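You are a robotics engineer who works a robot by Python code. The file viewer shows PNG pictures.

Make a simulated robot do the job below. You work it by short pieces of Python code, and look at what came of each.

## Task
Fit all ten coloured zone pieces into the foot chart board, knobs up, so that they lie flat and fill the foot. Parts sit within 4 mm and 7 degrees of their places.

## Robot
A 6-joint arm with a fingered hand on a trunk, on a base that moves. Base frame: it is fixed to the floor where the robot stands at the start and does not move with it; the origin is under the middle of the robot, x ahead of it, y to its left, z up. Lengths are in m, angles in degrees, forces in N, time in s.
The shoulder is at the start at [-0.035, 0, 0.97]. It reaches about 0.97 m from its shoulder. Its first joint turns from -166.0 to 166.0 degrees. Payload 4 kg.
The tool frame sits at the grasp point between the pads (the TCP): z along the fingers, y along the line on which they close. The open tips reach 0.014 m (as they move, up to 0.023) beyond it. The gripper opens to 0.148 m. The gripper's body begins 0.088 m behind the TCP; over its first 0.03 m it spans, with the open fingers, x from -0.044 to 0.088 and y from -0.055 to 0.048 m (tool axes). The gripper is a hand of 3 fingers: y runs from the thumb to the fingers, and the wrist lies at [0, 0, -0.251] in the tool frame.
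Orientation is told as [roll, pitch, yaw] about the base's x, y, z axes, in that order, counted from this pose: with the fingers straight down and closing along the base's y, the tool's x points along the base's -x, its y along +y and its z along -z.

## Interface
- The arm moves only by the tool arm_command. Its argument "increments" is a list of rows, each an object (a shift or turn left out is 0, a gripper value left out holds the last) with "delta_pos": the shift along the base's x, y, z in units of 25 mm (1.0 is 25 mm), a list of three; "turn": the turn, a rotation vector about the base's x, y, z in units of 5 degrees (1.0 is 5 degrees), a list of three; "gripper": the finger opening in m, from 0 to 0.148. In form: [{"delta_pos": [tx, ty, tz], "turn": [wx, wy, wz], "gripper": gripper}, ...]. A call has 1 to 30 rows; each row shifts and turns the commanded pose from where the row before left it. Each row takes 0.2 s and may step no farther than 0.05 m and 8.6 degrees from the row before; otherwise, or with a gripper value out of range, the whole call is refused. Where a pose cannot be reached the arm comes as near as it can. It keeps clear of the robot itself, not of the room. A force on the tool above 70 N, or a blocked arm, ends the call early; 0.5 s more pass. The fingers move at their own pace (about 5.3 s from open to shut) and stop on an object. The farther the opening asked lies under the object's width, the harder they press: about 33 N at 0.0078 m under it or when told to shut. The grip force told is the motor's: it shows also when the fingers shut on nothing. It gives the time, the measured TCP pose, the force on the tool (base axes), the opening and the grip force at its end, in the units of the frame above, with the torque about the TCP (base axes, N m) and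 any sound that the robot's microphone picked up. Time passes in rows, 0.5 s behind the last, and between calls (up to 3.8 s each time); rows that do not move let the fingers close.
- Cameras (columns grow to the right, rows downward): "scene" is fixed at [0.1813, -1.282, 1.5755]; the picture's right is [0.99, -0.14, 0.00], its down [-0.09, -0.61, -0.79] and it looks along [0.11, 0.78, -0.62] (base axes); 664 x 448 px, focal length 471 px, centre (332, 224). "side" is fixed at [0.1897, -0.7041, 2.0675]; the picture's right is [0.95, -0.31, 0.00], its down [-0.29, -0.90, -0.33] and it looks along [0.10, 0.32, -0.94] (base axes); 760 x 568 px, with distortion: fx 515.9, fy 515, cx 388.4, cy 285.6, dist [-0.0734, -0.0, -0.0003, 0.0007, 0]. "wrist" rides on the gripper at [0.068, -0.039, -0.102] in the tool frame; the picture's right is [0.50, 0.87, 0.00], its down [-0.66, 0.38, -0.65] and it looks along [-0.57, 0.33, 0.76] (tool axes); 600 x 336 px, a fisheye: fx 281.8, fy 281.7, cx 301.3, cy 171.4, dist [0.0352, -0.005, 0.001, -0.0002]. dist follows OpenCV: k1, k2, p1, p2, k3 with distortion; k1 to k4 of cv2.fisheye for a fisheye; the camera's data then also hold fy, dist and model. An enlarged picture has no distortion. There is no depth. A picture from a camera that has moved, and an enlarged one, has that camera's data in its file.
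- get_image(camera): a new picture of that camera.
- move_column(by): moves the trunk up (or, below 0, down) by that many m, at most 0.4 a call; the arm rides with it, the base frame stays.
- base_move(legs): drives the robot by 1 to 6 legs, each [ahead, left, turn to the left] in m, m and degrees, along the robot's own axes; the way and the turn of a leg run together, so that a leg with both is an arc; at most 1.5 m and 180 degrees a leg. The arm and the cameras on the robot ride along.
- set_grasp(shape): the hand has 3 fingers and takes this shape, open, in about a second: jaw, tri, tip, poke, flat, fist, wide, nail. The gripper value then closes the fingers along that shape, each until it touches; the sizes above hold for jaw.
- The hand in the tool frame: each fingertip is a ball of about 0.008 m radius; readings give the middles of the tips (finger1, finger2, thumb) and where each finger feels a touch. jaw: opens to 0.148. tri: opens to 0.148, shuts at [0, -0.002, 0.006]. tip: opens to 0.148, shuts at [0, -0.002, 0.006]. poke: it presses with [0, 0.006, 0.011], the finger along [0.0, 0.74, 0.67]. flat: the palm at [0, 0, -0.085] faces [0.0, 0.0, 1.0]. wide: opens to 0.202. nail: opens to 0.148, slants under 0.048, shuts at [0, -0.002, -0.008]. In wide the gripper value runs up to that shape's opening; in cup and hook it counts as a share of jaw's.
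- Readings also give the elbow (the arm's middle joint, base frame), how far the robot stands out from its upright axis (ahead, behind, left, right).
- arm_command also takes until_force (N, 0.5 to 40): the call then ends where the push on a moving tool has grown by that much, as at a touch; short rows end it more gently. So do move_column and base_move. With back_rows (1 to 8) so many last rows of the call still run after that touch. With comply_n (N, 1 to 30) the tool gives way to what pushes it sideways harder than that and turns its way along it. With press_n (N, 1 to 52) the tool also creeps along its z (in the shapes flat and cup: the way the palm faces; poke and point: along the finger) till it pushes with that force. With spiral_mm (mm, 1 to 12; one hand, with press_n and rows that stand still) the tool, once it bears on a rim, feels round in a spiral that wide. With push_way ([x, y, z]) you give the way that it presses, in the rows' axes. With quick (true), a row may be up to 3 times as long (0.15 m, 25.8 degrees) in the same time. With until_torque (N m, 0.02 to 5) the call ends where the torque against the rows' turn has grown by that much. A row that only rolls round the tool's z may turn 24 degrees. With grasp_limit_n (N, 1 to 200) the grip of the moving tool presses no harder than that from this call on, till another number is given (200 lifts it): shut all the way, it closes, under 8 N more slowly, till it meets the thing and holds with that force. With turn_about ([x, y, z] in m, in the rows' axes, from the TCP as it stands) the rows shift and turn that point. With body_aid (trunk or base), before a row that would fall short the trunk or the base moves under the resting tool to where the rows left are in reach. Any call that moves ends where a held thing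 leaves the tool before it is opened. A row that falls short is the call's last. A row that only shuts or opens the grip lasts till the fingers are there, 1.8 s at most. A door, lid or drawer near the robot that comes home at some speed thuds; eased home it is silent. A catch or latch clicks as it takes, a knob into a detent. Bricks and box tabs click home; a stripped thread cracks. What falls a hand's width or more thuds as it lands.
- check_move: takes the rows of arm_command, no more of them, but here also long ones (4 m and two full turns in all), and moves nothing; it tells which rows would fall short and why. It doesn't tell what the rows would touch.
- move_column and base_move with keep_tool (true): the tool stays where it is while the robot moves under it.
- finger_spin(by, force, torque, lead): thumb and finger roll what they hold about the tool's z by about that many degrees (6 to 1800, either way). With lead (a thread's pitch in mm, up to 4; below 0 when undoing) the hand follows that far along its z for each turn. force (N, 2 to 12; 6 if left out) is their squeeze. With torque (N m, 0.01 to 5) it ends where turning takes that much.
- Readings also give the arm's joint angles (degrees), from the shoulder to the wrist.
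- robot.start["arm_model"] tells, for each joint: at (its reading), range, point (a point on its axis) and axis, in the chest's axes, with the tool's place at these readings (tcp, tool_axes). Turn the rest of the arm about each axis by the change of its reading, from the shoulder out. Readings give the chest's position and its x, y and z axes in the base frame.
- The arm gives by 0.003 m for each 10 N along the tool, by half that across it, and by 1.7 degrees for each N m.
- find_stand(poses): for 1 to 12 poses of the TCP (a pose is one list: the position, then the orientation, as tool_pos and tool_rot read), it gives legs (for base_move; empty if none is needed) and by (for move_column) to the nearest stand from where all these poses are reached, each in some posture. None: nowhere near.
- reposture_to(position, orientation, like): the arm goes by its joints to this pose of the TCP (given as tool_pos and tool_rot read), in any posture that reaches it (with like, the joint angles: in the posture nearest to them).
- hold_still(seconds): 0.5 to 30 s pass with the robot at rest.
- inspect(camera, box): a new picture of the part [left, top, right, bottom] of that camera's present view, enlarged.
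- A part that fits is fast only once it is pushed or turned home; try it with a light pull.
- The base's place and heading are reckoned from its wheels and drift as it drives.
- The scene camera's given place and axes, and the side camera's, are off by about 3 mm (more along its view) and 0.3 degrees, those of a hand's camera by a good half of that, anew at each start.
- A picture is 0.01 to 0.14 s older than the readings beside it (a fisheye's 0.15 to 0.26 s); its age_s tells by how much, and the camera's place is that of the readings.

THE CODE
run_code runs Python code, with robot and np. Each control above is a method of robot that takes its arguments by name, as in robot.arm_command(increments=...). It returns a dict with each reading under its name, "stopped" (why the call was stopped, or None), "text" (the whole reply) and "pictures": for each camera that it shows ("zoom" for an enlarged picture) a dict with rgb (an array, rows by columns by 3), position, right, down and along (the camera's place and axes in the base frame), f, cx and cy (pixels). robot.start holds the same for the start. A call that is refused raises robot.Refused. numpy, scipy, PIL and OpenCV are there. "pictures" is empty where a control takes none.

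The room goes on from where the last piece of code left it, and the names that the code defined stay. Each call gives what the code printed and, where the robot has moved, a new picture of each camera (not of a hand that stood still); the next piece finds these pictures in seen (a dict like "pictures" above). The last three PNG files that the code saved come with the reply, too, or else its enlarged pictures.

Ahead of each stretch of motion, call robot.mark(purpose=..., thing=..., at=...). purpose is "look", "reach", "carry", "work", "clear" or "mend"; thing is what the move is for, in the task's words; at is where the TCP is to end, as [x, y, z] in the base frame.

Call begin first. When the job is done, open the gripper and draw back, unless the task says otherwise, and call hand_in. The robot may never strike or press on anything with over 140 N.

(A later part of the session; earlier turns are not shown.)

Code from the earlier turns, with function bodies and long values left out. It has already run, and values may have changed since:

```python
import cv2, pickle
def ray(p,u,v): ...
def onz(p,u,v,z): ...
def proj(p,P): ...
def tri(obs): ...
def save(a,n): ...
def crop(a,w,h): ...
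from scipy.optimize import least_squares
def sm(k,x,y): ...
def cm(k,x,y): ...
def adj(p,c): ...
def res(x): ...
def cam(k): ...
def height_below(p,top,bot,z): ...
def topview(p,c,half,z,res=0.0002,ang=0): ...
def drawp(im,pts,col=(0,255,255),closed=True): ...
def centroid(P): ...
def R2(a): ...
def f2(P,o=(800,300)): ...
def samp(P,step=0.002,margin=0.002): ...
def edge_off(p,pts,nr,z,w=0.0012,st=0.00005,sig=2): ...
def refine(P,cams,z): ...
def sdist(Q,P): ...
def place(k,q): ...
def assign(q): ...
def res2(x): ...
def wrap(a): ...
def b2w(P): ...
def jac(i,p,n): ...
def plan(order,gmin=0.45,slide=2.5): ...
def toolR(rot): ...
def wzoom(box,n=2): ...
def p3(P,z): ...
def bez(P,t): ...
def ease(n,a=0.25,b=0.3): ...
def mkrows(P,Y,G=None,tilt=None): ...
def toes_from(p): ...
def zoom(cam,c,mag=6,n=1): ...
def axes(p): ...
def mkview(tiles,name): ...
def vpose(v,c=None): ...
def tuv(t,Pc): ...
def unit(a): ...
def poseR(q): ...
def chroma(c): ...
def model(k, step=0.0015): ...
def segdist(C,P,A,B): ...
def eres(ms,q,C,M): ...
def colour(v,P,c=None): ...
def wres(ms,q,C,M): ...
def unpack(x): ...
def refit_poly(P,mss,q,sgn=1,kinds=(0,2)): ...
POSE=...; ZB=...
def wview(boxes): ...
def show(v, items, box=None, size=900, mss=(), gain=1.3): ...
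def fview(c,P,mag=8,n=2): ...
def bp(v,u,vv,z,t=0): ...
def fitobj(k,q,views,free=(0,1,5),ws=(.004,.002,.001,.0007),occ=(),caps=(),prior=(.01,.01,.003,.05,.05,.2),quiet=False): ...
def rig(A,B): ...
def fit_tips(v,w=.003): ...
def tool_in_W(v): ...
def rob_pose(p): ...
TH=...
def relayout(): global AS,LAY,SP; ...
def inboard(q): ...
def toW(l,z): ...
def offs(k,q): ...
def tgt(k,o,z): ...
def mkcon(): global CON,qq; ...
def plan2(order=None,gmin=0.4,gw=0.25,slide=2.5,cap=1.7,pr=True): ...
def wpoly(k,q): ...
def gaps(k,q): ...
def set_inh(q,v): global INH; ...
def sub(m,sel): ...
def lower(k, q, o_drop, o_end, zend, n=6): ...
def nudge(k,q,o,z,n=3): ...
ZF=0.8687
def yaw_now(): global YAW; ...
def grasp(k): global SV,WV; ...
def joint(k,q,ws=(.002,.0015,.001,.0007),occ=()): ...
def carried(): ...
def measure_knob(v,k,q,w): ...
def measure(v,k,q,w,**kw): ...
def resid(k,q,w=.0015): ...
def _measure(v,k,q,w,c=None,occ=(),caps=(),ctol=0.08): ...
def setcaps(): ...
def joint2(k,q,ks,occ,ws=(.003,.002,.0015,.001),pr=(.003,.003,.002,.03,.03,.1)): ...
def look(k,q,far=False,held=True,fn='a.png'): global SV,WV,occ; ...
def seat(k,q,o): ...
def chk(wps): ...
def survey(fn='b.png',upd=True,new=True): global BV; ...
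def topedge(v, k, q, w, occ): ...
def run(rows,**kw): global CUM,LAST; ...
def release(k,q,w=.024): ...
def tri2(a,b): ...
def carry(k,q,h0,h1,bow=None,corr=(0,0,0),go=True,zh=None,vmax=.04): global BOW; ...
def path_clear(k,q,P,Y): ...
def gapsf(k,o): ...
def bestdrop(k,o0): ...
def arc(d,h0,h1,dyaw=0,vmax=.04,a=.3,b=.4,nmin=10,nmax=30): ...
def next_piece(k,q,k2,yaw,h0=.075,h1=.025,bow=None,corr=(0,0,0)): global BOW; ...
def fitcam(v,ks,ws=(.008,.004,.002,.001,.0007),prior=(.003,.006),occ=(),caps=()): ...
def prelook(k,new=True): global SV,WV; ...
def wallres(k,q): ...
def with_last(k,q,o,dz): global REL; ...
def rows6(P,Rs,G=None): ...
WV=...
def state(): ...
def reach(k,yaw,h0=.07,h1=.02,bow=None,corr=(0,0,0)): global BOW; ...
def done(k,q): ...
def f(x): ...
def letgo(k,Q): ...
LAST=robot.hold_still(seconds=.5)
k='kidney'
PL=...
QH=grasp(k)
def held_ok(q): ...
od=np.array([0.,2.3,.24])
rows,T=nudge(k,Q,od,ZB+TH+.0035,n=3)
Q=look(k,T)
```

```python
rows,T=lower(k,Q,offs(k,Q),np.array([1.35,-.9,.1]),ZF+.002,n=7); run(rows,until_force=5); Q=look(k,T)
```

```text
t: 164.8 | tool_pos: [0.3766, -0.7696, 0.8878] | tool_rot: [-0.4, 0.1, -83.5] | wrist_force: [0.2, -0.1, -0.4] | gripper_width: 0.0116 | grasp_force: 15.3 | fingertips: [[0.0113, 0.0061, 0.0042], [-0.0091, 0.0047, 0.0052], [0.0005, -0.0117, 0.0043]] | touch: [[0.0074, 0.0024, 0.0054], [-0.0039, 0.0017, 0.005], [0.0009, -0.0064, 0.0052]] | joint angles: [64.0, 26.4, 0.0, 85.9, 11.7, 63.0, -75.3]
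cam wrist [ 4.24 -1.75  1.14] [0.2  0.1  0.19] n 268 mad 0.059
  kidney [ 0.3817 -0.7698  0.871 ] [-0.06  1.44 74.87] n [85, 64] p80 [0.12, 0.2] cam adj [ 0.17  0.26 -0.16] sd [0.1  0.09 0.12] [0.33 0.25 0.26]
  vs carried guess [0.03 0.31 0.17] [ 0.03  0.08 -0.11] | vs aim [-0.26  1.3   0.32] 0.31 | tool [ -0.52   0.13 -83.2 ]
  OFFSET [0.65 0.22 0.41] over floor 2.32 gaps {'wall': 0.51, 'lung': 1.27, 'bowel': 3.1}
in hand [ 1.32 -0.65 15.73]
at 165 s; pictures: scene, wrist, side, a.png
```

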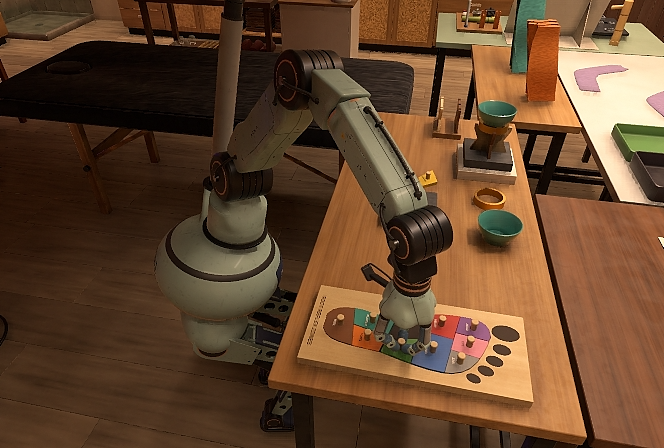

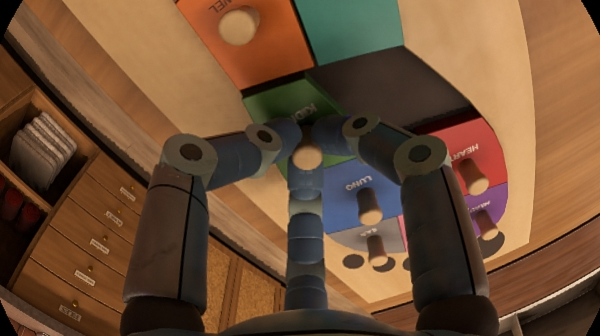

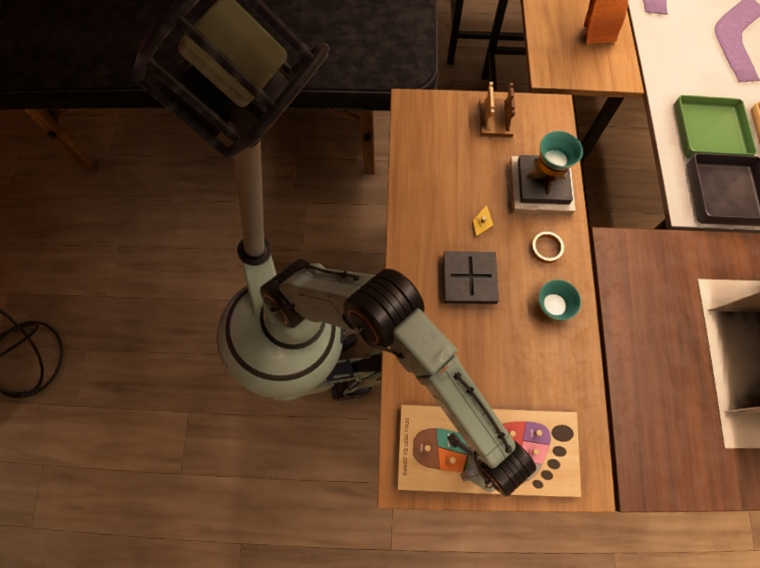

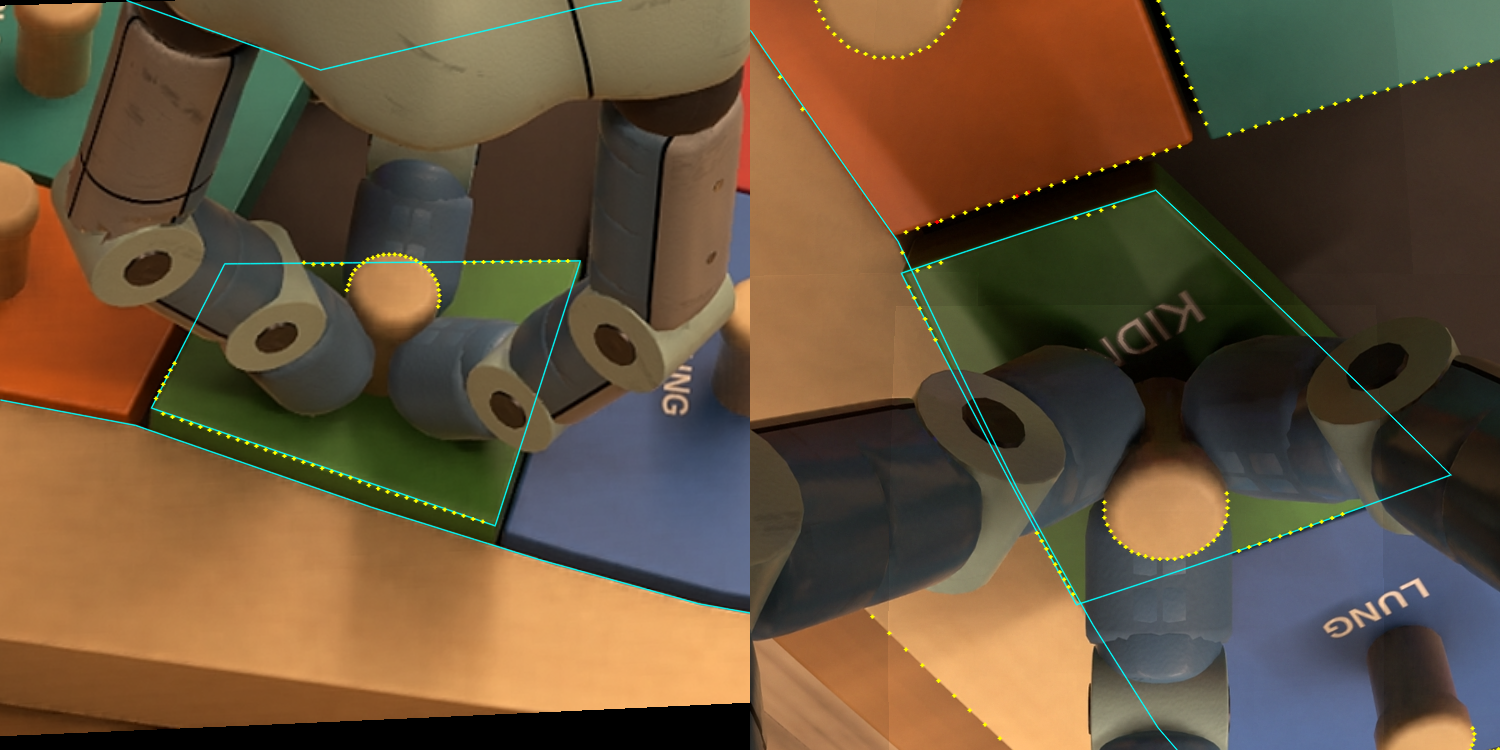

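```python
rows,T=nudge(k,Q,np.array([1.45,-.7,.15]),ZF+.0015,n=2); run(rows); Q=look(k,T)
```

```text
t: 165.3 | tool_pos: [0.3768, -0.7714, 0.886] | tool_rot: [-0.4, 0.0, -83.9] | wrist_force: [0.0, 2.3, 0.2] | gripper_width: 0.0116 | grasp_force: 15.3 | fingertips: [[0.0113, 0.0061, 0.0042], [-0.008, 0.0052, 0.0045], [0.0005, -0.0117, 0.0043]] | touch: [[0.0075, 0.0025, 0.0054], [-0.0034, 0.0021, 0.0049], [0.0003, -0.0065, 0.0035]] | joint angles: [64.1, 26.6, 0.0, 85.8, 11.8, 63.0, -74.8]
cam wrist [ 2.36 -1.88  2.57] [0.09 0.17 0.43] n 266 mad 0.056
  kidney [ 0.3818 -0.7704  0.8702] [-0.08  1.38 74.37] n [85, 69] p80 [0.16, 0.4] cam adj [ 0.09  0.11 -0.22] sd [0.1  0.09 0.12] [0.34 0.24 0.27]
  vs carried guess [ 0.27 -0.38 -0.76] [-0.05 -0.05 -0.33] | vs aim [-0.25  0.57  0.04] -0.24 | tool [ -0.49   0.12 -83.39]
  OFFSET [ 1.01 -0.26 -0.09] over floor 1.54 gaps {'wall': 0.2, 'lung': 0.72, 'bowel': 3.59}
in hand [ 0.88 -0.53 16.32]
at 165 s; pictures: scene, wrist, side, a.png
```

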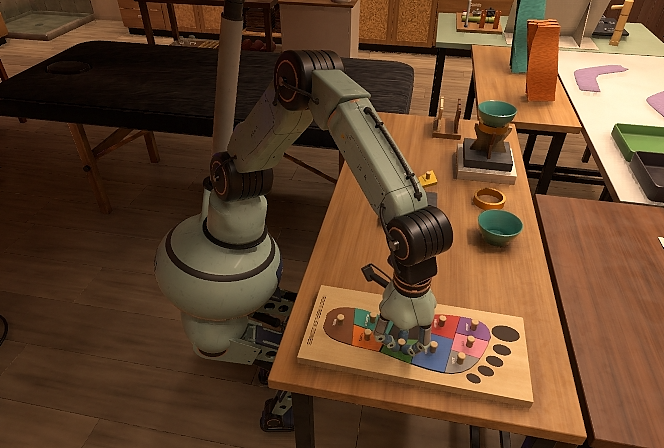

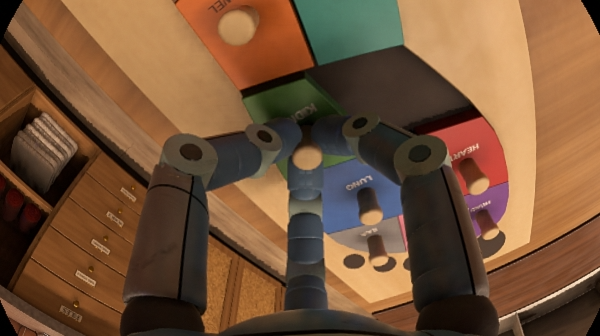

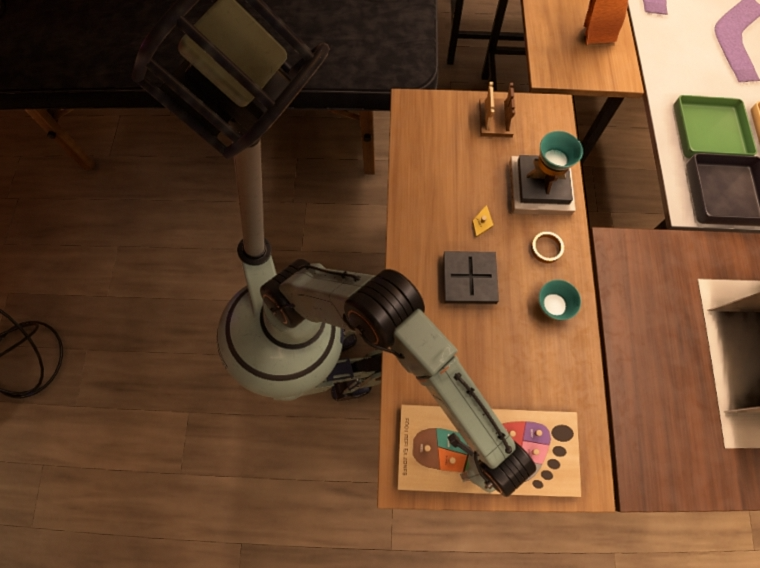

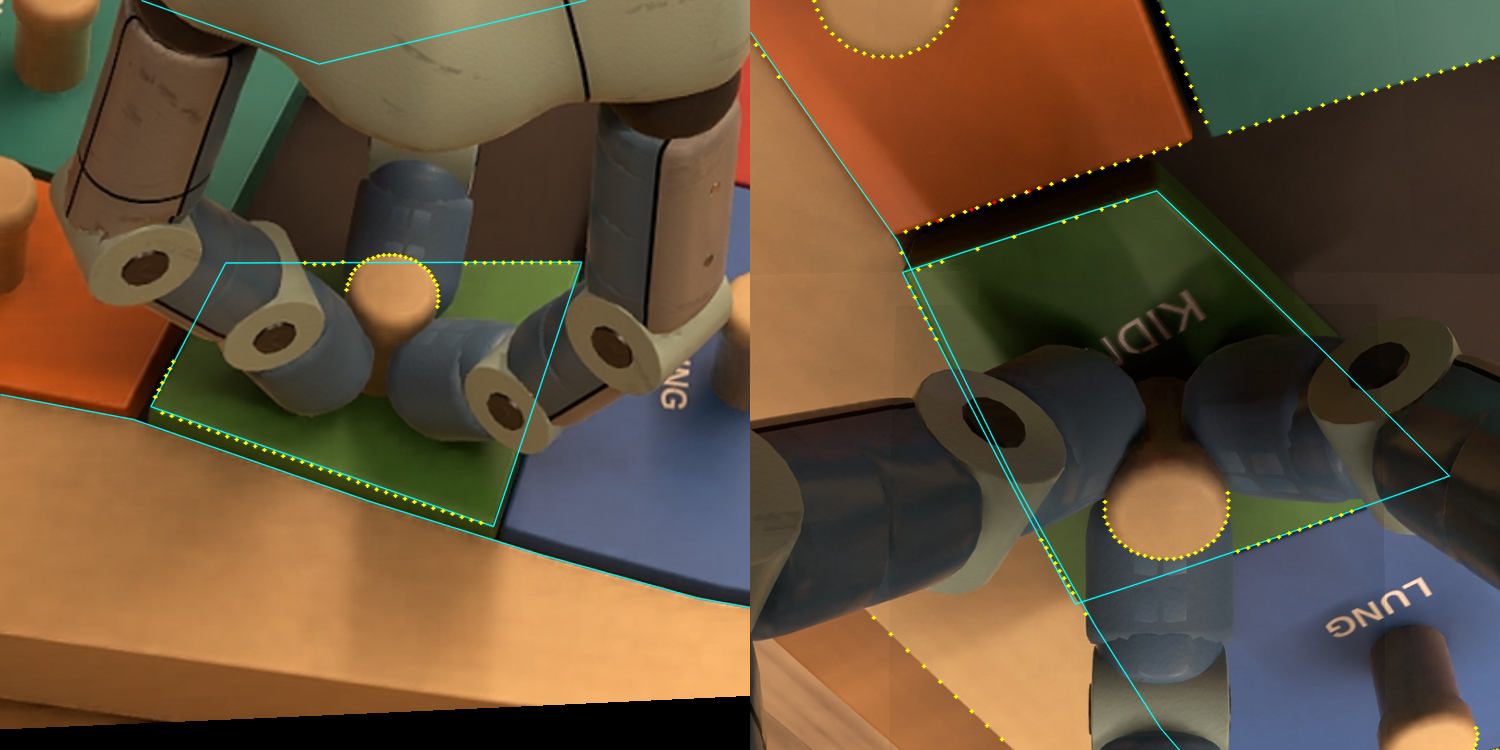

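```python
Q=letgo(k,Q)
```

```text
t: 166.6 | tool_pos: [0.3784, -0.7706, 0.8873] | tool_rot: [-0.3, 0.0, -83.9] | wrist_force: [0.8, 0.1, 1.4] | mean force: [0.48, 0.28, 0.55] | gripper_width: 0.026 | grasp_force: 0.0 | fingertips: [[0.018, 0.0093, 0.0061], [-0.019, 0.0108, 0.0064], [-0.0006, -0.0212, 0.0055]] | touch: [[0.0159, 0.0128, 0.015], [-0.0149, 0.0139, 0.014], -] | joint angles: [64.0, 26.6, 0.0, 85.6, 11.7, 63.0, -74.7]
cam wrist [ 2.49 -2.94 -0.44] [0.11 0.14 0.16] n 259 mad 0.055
  kidney [ 0.3819 -0.7705  0.8689] [-0.11  0.3  74.45] n [83, 72] p80 [0.14, 0.15] cam adj [ 0.22  0.04 -0.12] sd [0.11 0.09 0.12] [0.29 0.22 0.26]
  vs carried guess [ 0.04 -0.1   0.22] [-0.11  0.3   0.08] | vs aim [ 0.04 -0.1   0.22] 0.08 | tool [ -0.53   0.13 -83.69]
  OFFSET [ 1.08 -0.34 -0.02] over floor 0.22 gaps {'wall': 0.17, 'lung': 0.68, 'bowel': 3.71}
at 167 s; pictures: scene, wrist, side, a.png
```

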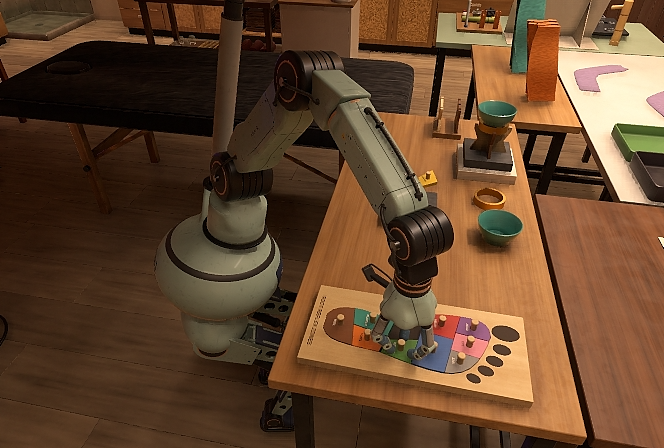

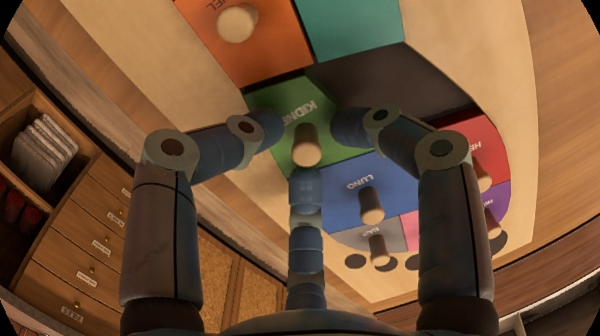

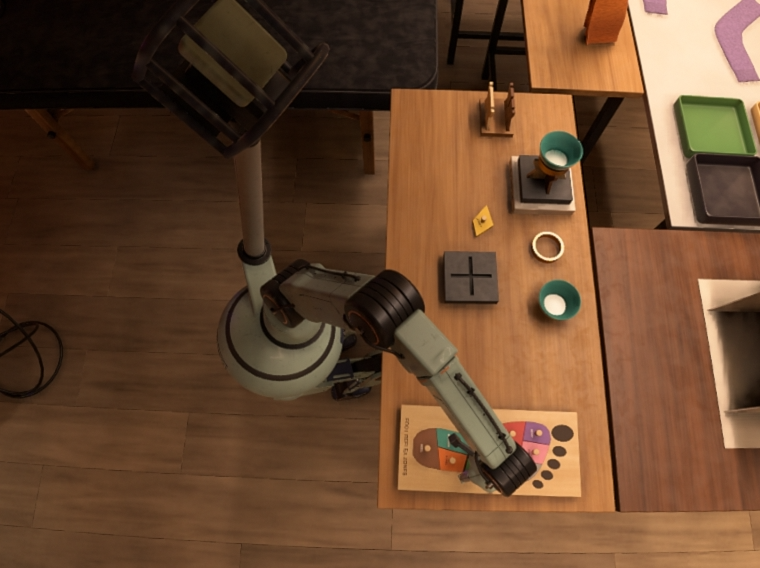

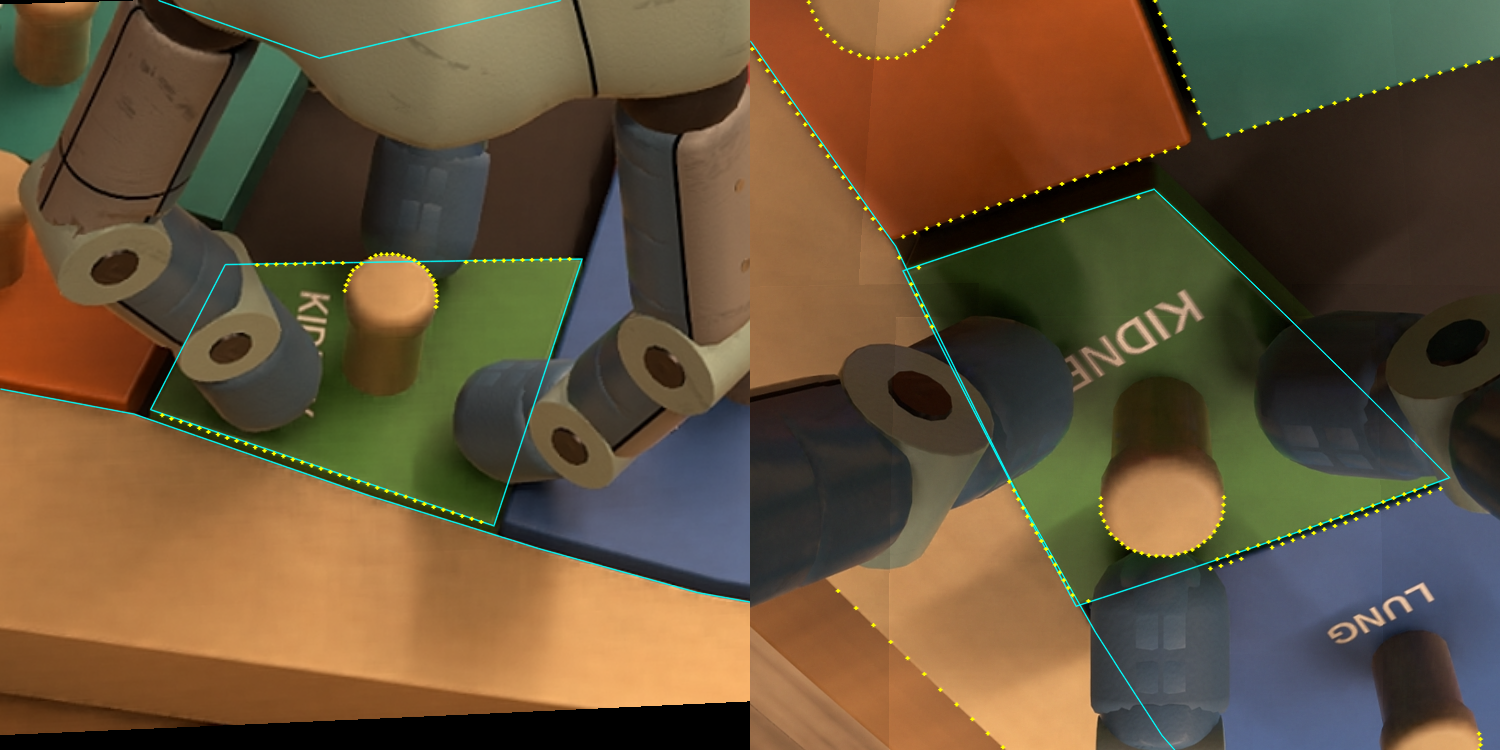

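```python
done(k,Q)
LAST=robot.hold_still(seconds=.5);ft=np.array(LAST['fingertips']);print(ft,LAST['wrist_force'],yaw_now())
k='stomach'
if np.linalg.norm(ft[:,:2],axis=1).min()>.019 and reach(k,-57,h0=.085,h1=.045,corr=(0,-.002,0)): prelook(k); survey(); PL=plan2()
```

```text
[[ 0.0183  0.0112  0.006 ]
 [-0.018   0.0096  0.0061]
 [-0.0006 -0.0212  0.0055]] [-0.3, 0.2, 1.6] (array([ 0.3835, -0.7725,  0.8856]), np.float64(-83.69240420178339))
reach [0.2273 0.565  0.0194] 26.7 26 [ 0.03 -0.3 ] first rows [[0.0, 0.0, 2.0], [0.0, 0.0, 7.0], [0.0, 0.0, 16.0], [1.0, 3.0, 28.0], [5.0, 11.0, 42.0]]
t: 172.6 | tool_pos: [0.6044, -0.2059, 0.9073] | tool_rot: [-0.4, -0.1, -57.4] | wrist_force: [-0.8, 0.6, 0.3] | gripper_width: 0.0265 | grasp_force: 0.0 | fingertips: [[0.0189, 0.0111, 0.0065], [-0.018, 0.0096, 0.0061], [-0.0006, -0.0212, 0.0055]] | joint angles: [-10.2, 13.2, 0.0, 94.3, -2.7, 61.1, -20.9]
stomach [ 0.6104 -0.2057  0.857 ] [0.   0.   0.17] n [46] mad [0.05] sd [0.5  0.29 0.  ] [0.   0.   0.79]
  shift [-0.39 -0.21]
cam wrist [2.05 0.37 5.68] [-0.04  0.01  0.07] n 175 mad 0.09
  tool-knob [ 0.09  0.94 53.26] -57.3
board shift [-0.    0.04] -0.008 [534, 525]
  head offset [ 0.16  0.53 -0.4 ] was [ 0.16  0.52 -0.38] n [82, 101] res 0.05 0.2 z -0.06 tilt [ 0.1 -0.1]
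  pink offset [0.05 0.16 0.08] was [0.04 0.16 0.1 ] n [90, 92] res -0.0 0.09 z 0.03 tilt [-0.   0.1]
  ear offset [0.35 0.43 0.27] was [0.35 0.43 0.28] n [84, 84] res 0.0 0.1 z 0.09 tilt [0.6 0.2]
  heart offset [ 0.4   0.82 -0.43] was [ 0.41  0.82 -0.43] n [126, 131] res -0.11 0.22 z 0.08 tilt [-0.3  0.2]
  lung offset [0.99 1.12 0.34] was [0.96 1.13 0.29] n [164, 164] res -0.05 0.17 z 0.24 tilt [0.4 0.5]
  heel offset [-0.74  0.45 -0.46] was [-0.74  0.45 -0.46] n [135, 135] res -0.1 0.2 z 0.32 tilt [-0.2  0. ]
  bowel offset [-1.54 -0.12 -0.24] was [-1.54 -0.12 -0.25] n [111, 122] res -0.25 0.14 z 0.18 tilt [-1.2  0.7]
  bladder offset [-0.88  0.3   0.11] was [-0.87  0.31  0.1 ] n [114, 132] res 0.05 0.17 z 0.43 tilt [ 0.2 -0.1]
  kidney offset [ 1.17 -0.24 -0.11] was [ 1.08 -0.34 -0.02] n [107, 118] res -0.04 0.11 z 0.08 tilt [0.  0.2]
stomach final [ 0.03 -0.58 -0.  ] drop [ 0.03 -0.58 -0.11] clear 1.09
at 173 s; pictures: scene, wrist, side, a.png, b.png
```

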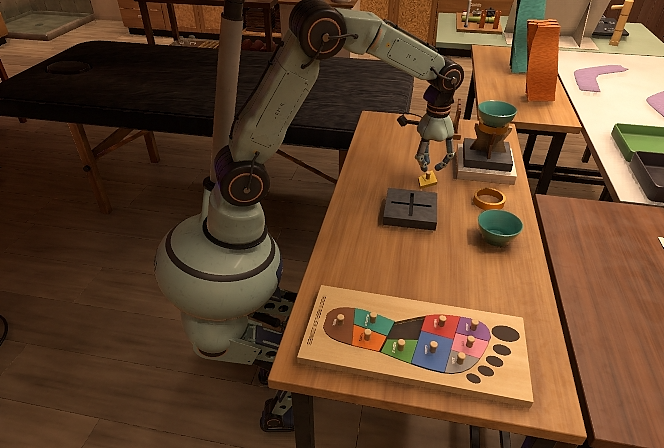

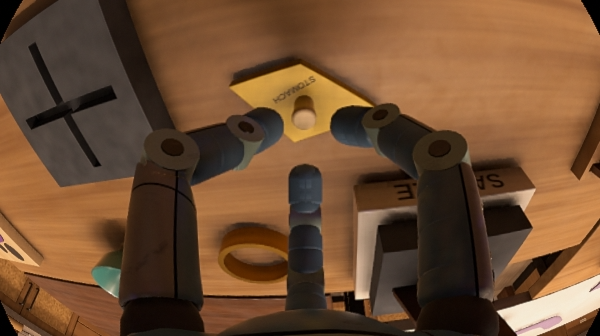

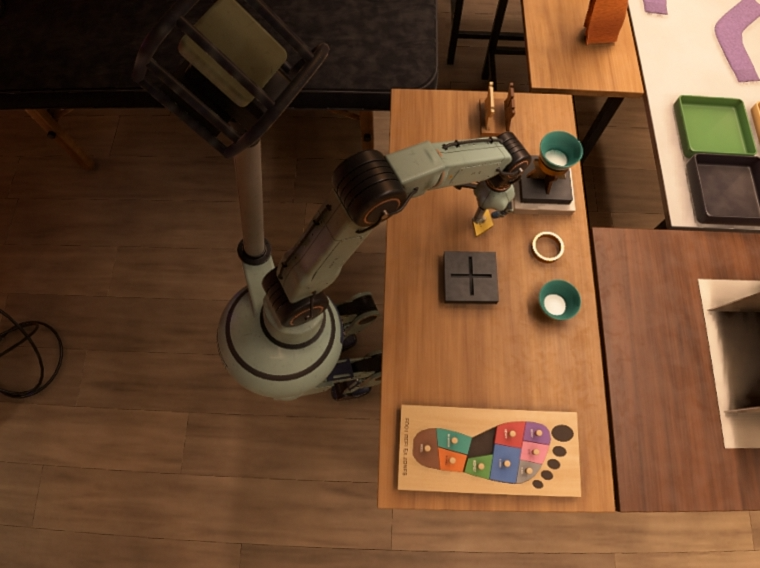

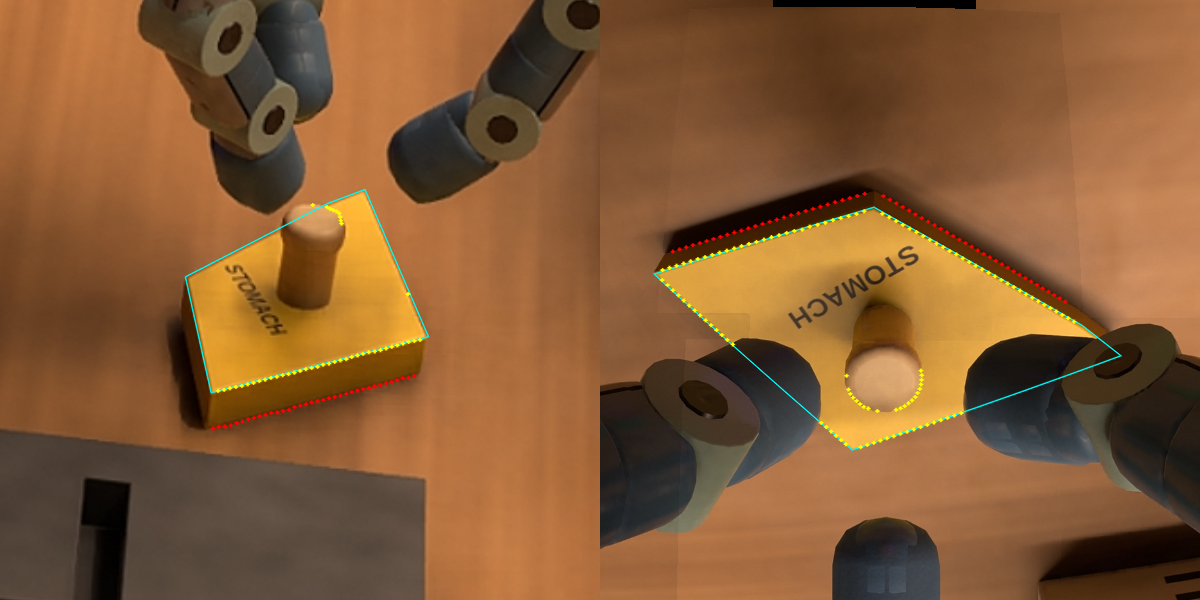

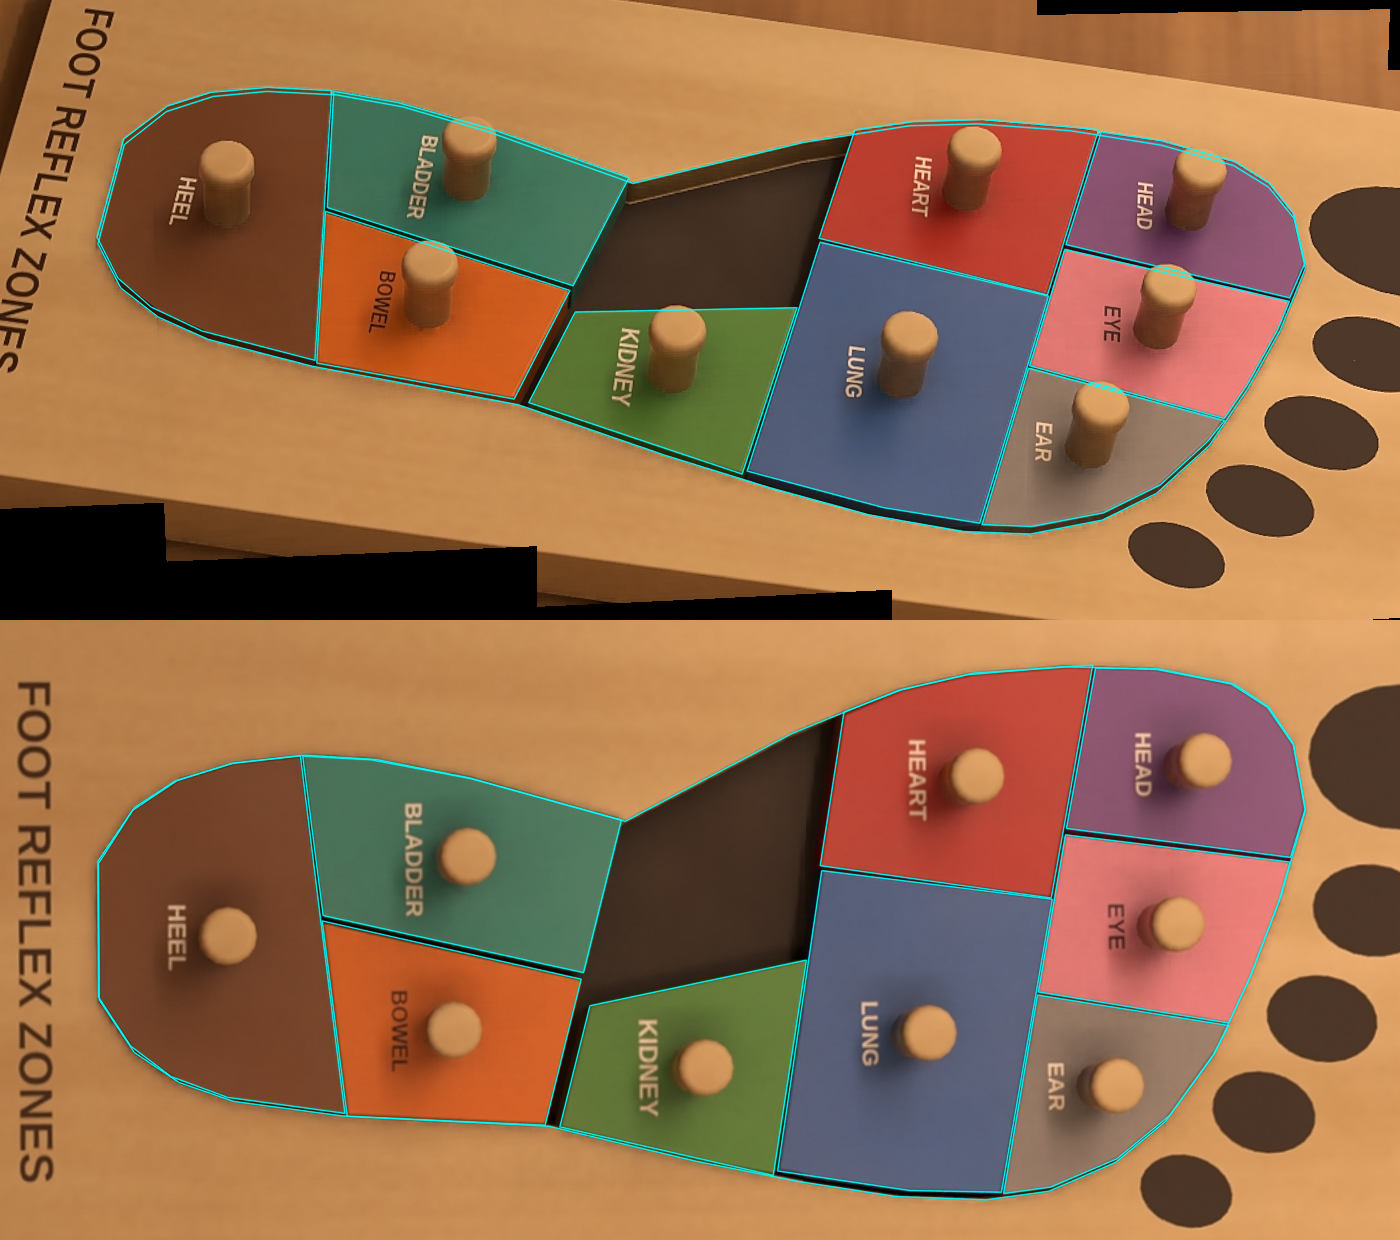

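```python
m=measure(WV,k,POSE[k],.001);mss=[m];print(np.bincount(m['K']))
c0=WV['c'].copy();HY={}
for z in(.001,.002,.003,.004,.005,.0057,.007):
    def f(x):
        c=np.r_[x[:2],z,x[2:]];C,M=vpose(WV,c);return np.r_[wres(m,POSE[k],C,M),np.tile(x[2:]/.002*.5,36)]
    so=least_squares(f,np.delete(c0,2),x_scale=1e-3,loss='cauchy',f_scale=1)
    WV['c']=np.r_[so.x[:2],z,so.x[2:]];HY[z]=(WV['c'].copy(),tool_in_W(WV));print(z,round(so.cost,1),((tool_in_W(WV)[0]-POSE[k][:3])*1000).round(2),np.degrees(so.x[2:]).round(2))
WV['c']=c0
```

```text
[36 59 59  0  0  0 21]
0.001 119.2 [ 1.71  0.47 48.6 ] [-0.02 -0.02  0.02]
0.002 106.3 [ 1.42  0.61 49.61] [-0.02 -0.03  0.03]
0.003 89.0 [ 1.11  0.72 50.63] [-0.03 -0.04  0.03]
0.004 63.3 [ 0.77  0.76 51.67] [-0.04 -0.07  0.04]
0.005 37.5 [ 0.37  0.84 52.63] [-0.05 -0.03  0.07]
0.0057 31.9 [ 0.07  0.95 53.28] [-0.04  0.01  0.07]
0.007 50.0 [-0.53  1.2  54.49] [0.01 0.06 0.02]
at 173 s; pictures: none, as the robot has not moved
```

```python
ims=[]
for cam in('scene','side'):
    v=fview(cam,POSE[k][:3]+[0,0,.04],mag=9,n=3);t=v['tiles'][0];C,M=vpose(v);im=np.clip(t['rgb']*1.5,0,255).astype(np.uint8).copy()
    im=cv2.resize(im,None,fx=2,fy=2,interpolation=cv2.INTER_CUBIC)
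    for z,col in((.002,(0,255,0)),(.0057,(255,0,0))):
        tp,Rt=HY[z][1]
        for f_ in LAST['fingertips']:
            c=tp+Rt@np.array(f_);d=unit(c-C);e1=unit(np.cross(d,[0,0,1]));e2=np.cross(d,e1)
            a=np.linspace(0,2*np.pi,40);P=c+.0095*(np.outer(np.cos(a),e1)+np.outer(np.sin(a),e2))
            for p in tuv(t,(P-C)@M): cv2.circle(im,tuple(np.round((p*2+.5)*16).astype(int)),20,col,-1,cv2.LINE_AA,4)
    ims.append(crop(im,750,750))
save(np.hstack(ims),'a.png')
```

```text
at 173 s; pictures: a.png
```

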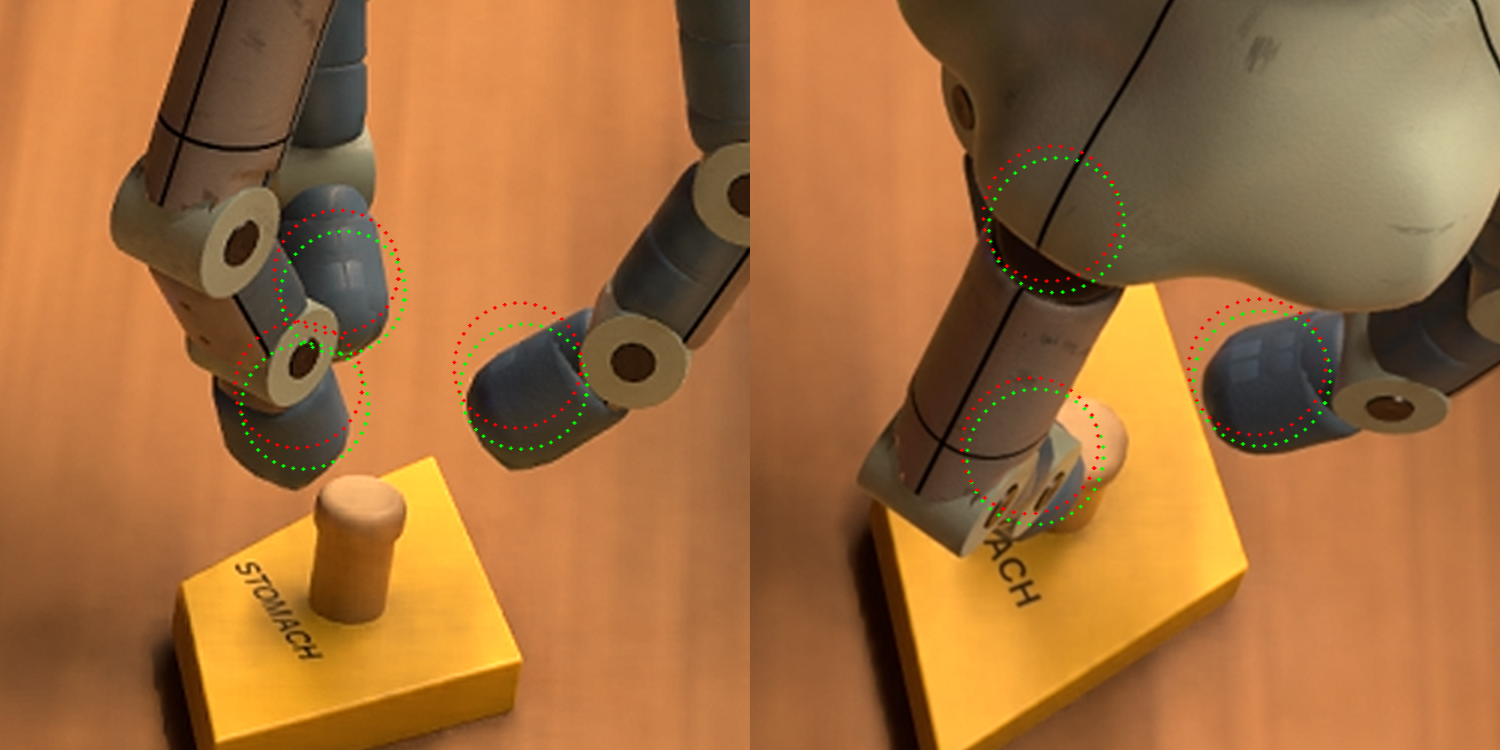

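```python
WV['c']=HY[.001][0].copy()
od=bestdrop(k,np.array([0,-.6,0.]))
QH=grasp(k)
print(held_ok(QH))
if held_ok(QH): T=carry(k,QH,.09,.055,go=False)
```

```text
best drop [-0.31 -0.62 -0.46] {'wall': 1.06, 'heart': 1.19, 'lung': 1.84, 'bowel': 1.85, 'bladder': 1.67, 'kidney': 0.99}
t: 174.8 | tool_pos: [0.603, -0.2073, 0.8767] | tool_rot: [-0.4, -0.1, -57.4] | wrist_force: [0.0, 0.9, -0.4] | gripper_width: 0.0101 | grasp_force: 14.8 | fingertips: [[0.0102, 0.0062, 0.0046], [-0.0105, 0.0051, 0.0051], [-0.0001, -0.0107, 0.0048]] | touch: [[0.0054, 0.003, 0.0048], [-0.0049, 0.0029, 0.0047], [-0.0005, -0.0061, 0.0044]] | joint angles: [-10.1, 14.9, 0.0, 97.0, -2.8, 56.6, -20.8]
  joint n [58, 146] mad 0.045 cam adj [-2.52  0.84  2.57]
  grasp moved it [-1.87  0.36  1.01] [ 0.25  0.51 -1.09]
in hand [-0.71  0.88 19.56]
True
carry [-0.2025 -0.522   0.0245] -24.5 26 {'block': 25, 'board': 6, 'bladder': 4, 'heart': 4, 'lung': 4, 'bowel': 4, 'kidney': 4}
at 175 s; pictures: scene, wrist, side, b.png
```

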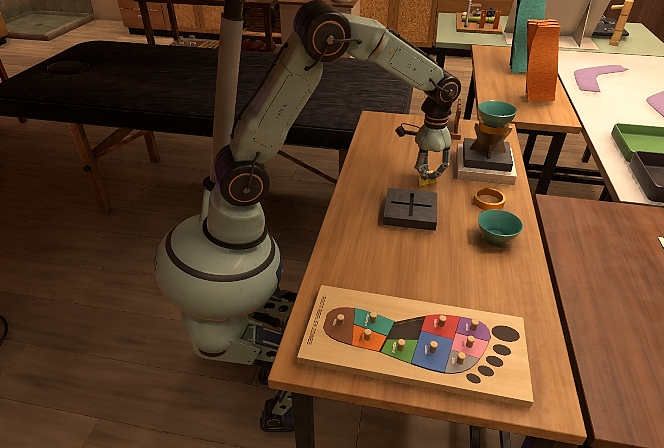

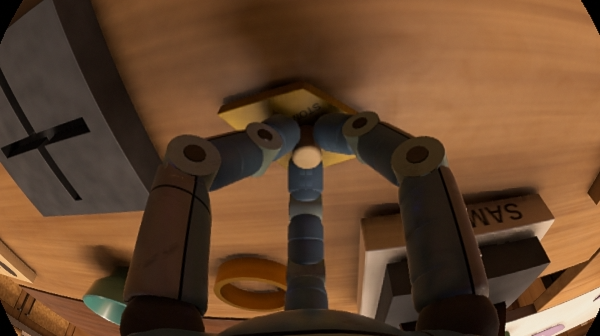

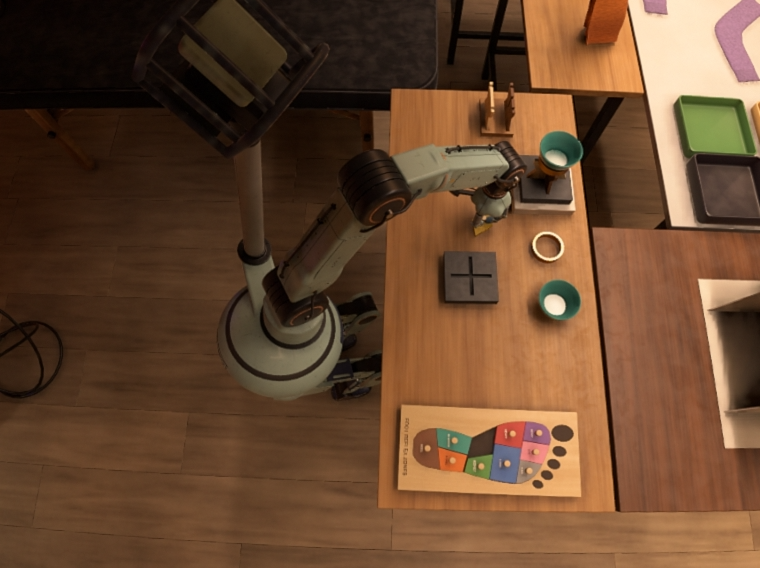

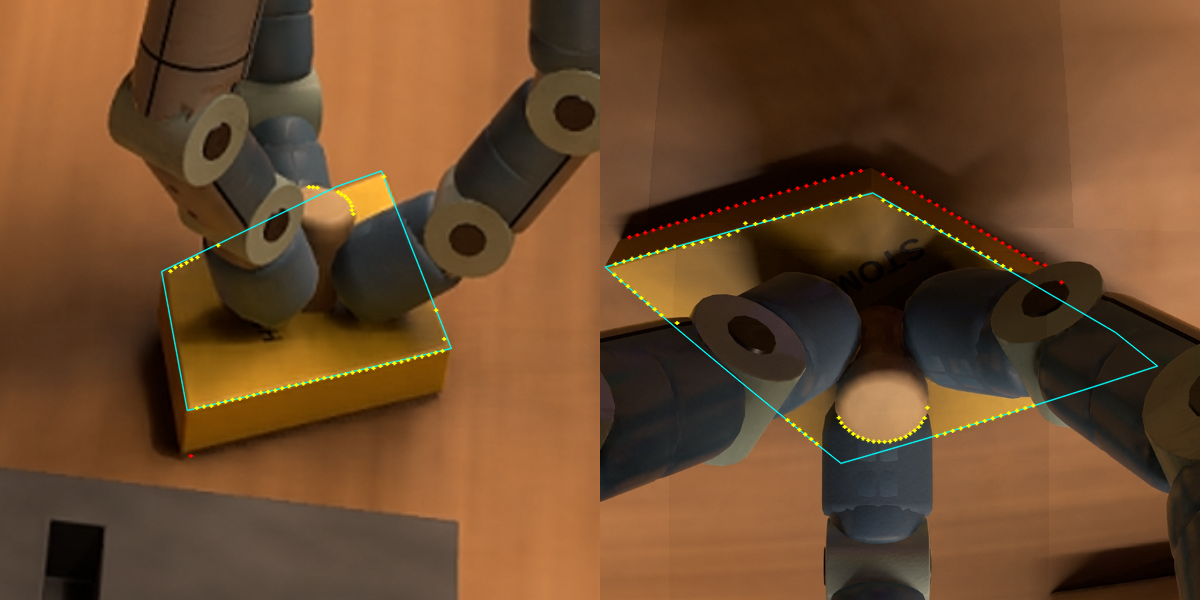

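```python
PL[k]['drop']=np.array([-.25,-.65,-.35])
T=carry(k,QH,.09,.055,corr=(0,.002,.0005))
if T is not None: Q=look(k,T,far=True)
```

```text
carry [-0.2028 -0.52    0.025 ] -24.7 25 {'block': 25, 'board': 7, 'bladder': 5, 'heart': 5, 'lung': 5, 'bowel': 5, 'kidney': 5}
t: 180.2 | tool_pos: [0.3991, -0.7278, 0.9005] | tool_rot: [-0.2, 0.0, -81.8] | wrist_force: [0.9, 0.0, 0.0] | gripper_width: 0.0098 | grasp_force: 14.9 | fingertips: [[0.0102, 0.0043, 0.0052], [-0.0097, 0.006, 0.0044], [-0.0001, -0.0107, 0.0048]] | touch: [[0.0052, 0.0032, 0.005], [-0.005, 0.0031, 0.0045], [0.0004, -0.0043, 0.0047]] | joint angles: [60.0, 21.4, 0.0, 90.8, 11.4, 62.3, -72.6]
cam wrist [ 2.84 -1.62  1.74] [-0.05  0.05  0.13] n 267 mad 0.051
  stomach [ 0.4057 -0.7292  0.883 ] [ -0.64   1.18 -26.02] n [125, 136] p80 [0.2, 0.34] cam adj [ 0.18  0.66 -0.72] sd [0.13 0.1  0.13] [0.37 0.26 0.22]
  vs carried guess [-0.39  0.56  2.2 ] [-1.14  0.63 -0.61] | vs aim [-0.37 -1.87  0.49] -0.2 | tool [ -0.46  -0.31 -81.66]
  OFFSET [ 0.07 -2.53 -0.55] over floor 14.34 gaps {'wall': 2.93, 'heart': 0.44, 'lung': 1.14, 'bowel': 2.63, 'bladder': 2.47, 'kidney': -0.97}
in hand [-0.22  0.37 16.9 ]
at 180 s; pictures: scene, wrist, side, a.png
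```

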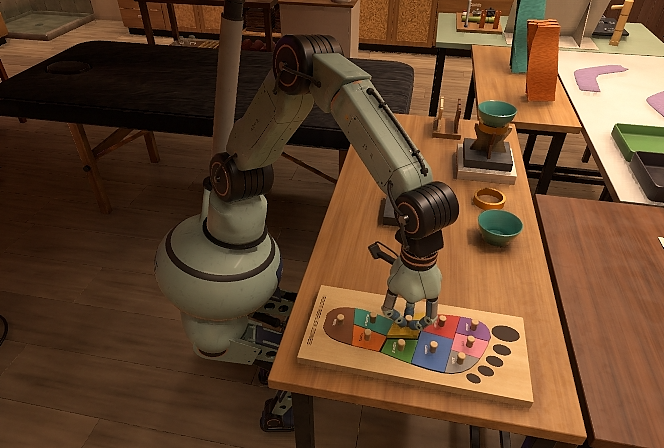

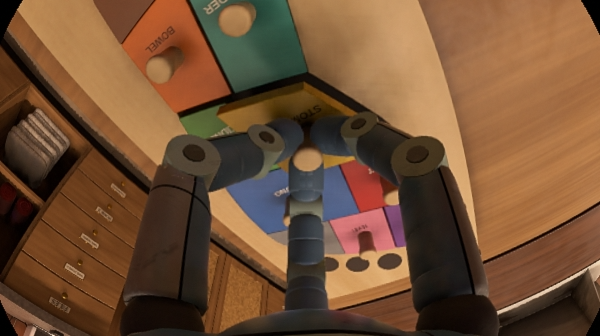

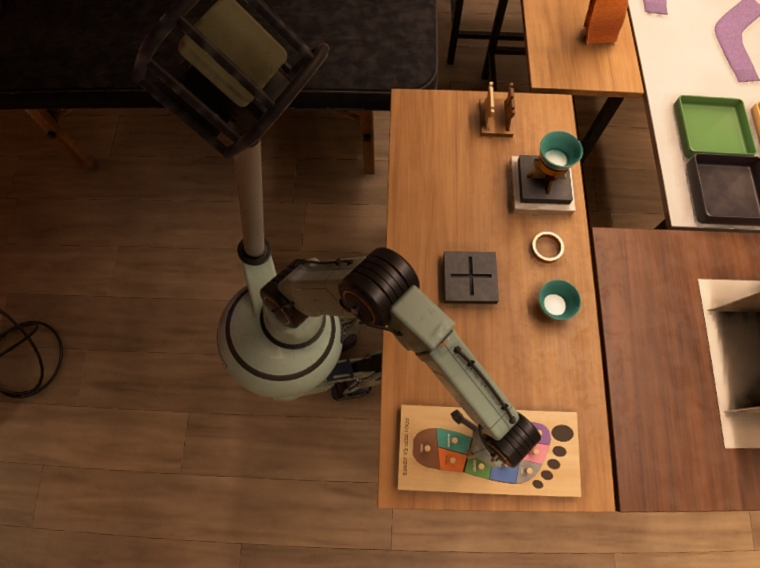

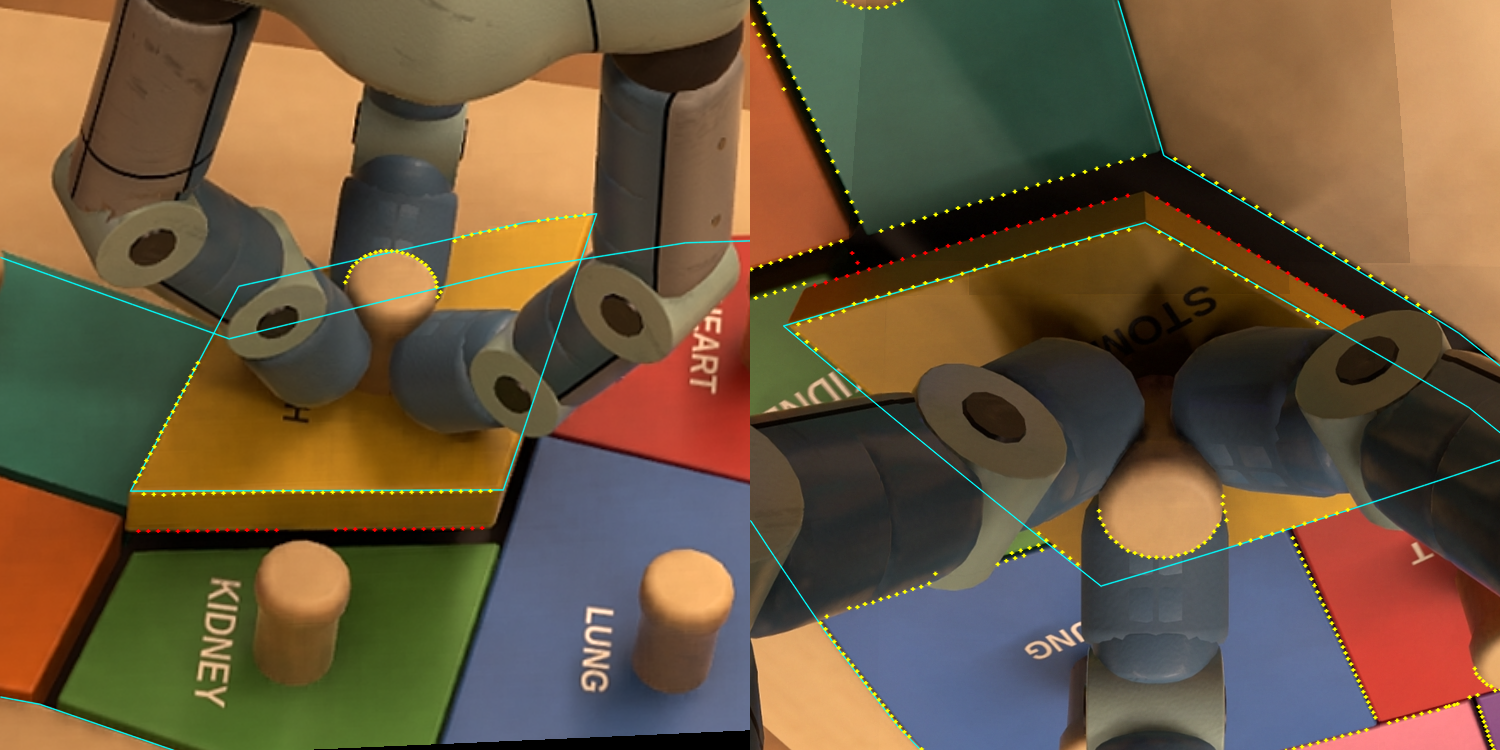

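```python
od=np.array([-.2,-.2,-.4])
rows,T=nudge(k,Q,od,ZB+TH+.0036,n=3); run(rows); Q=look(k,T)
```

```text
t: 180.9 | tool_pos: [0.4, -0.7239, 0.8975] | tool_rot: [-0.2, -0.1, -81.8] | wrist_force: [-0.8, -0.7, -0.5] | gripper_width: 0.0098 | grasp_force: 14.7 | fingertips: [[0.0102, 0.0043, 0.0052], [-0.0097, 0.006, 0.0044], [-0.0001, -0.0107, 0.0048]] | touch: [[0.0044, 0.0035, 0.0048], [-0.0049, 0.0028, 0.0048], [0.0003, -0.0051, 0.0052]] | joint angles: [59.7, 21.2, 0.0, 91.6, 11.4, 61.6, -72.5]
cam wrist [ 3.86 -3.63  1.9 ] [0.09 0.19 0.05] n 259 mad 0.055
  stomach [ 0.4053 -0.7265  0.8819] [ -1.16   1.57 -25.42] n [130, 131] p80 [0.25, 0.42] cam adj [ 0.47  0.53 -0.41] sd [0.13 0.1  0.13] [0.35 0.28 0.24]
  vs carried guess [-0.17  0.66  0.85] [-0.82  0.29  0.59] | vs aim [-1.    0.36  1.7 ] 0.45 | tool [ -0.59  -0.14 -81.7 ]
  OFFSET [-1.26 -0.21  0.05] over floor 13.15 gaps {'wall': -0.02, 'heart': 2.32, 'lung': 2.9, 'bowel': 1.14, 'bladder': 0.62, 'kidney': 1.46}
in hand [ 0.34 -0.04 15.77]
at 181 s; pictures: scene, wrist, side, a.png
```

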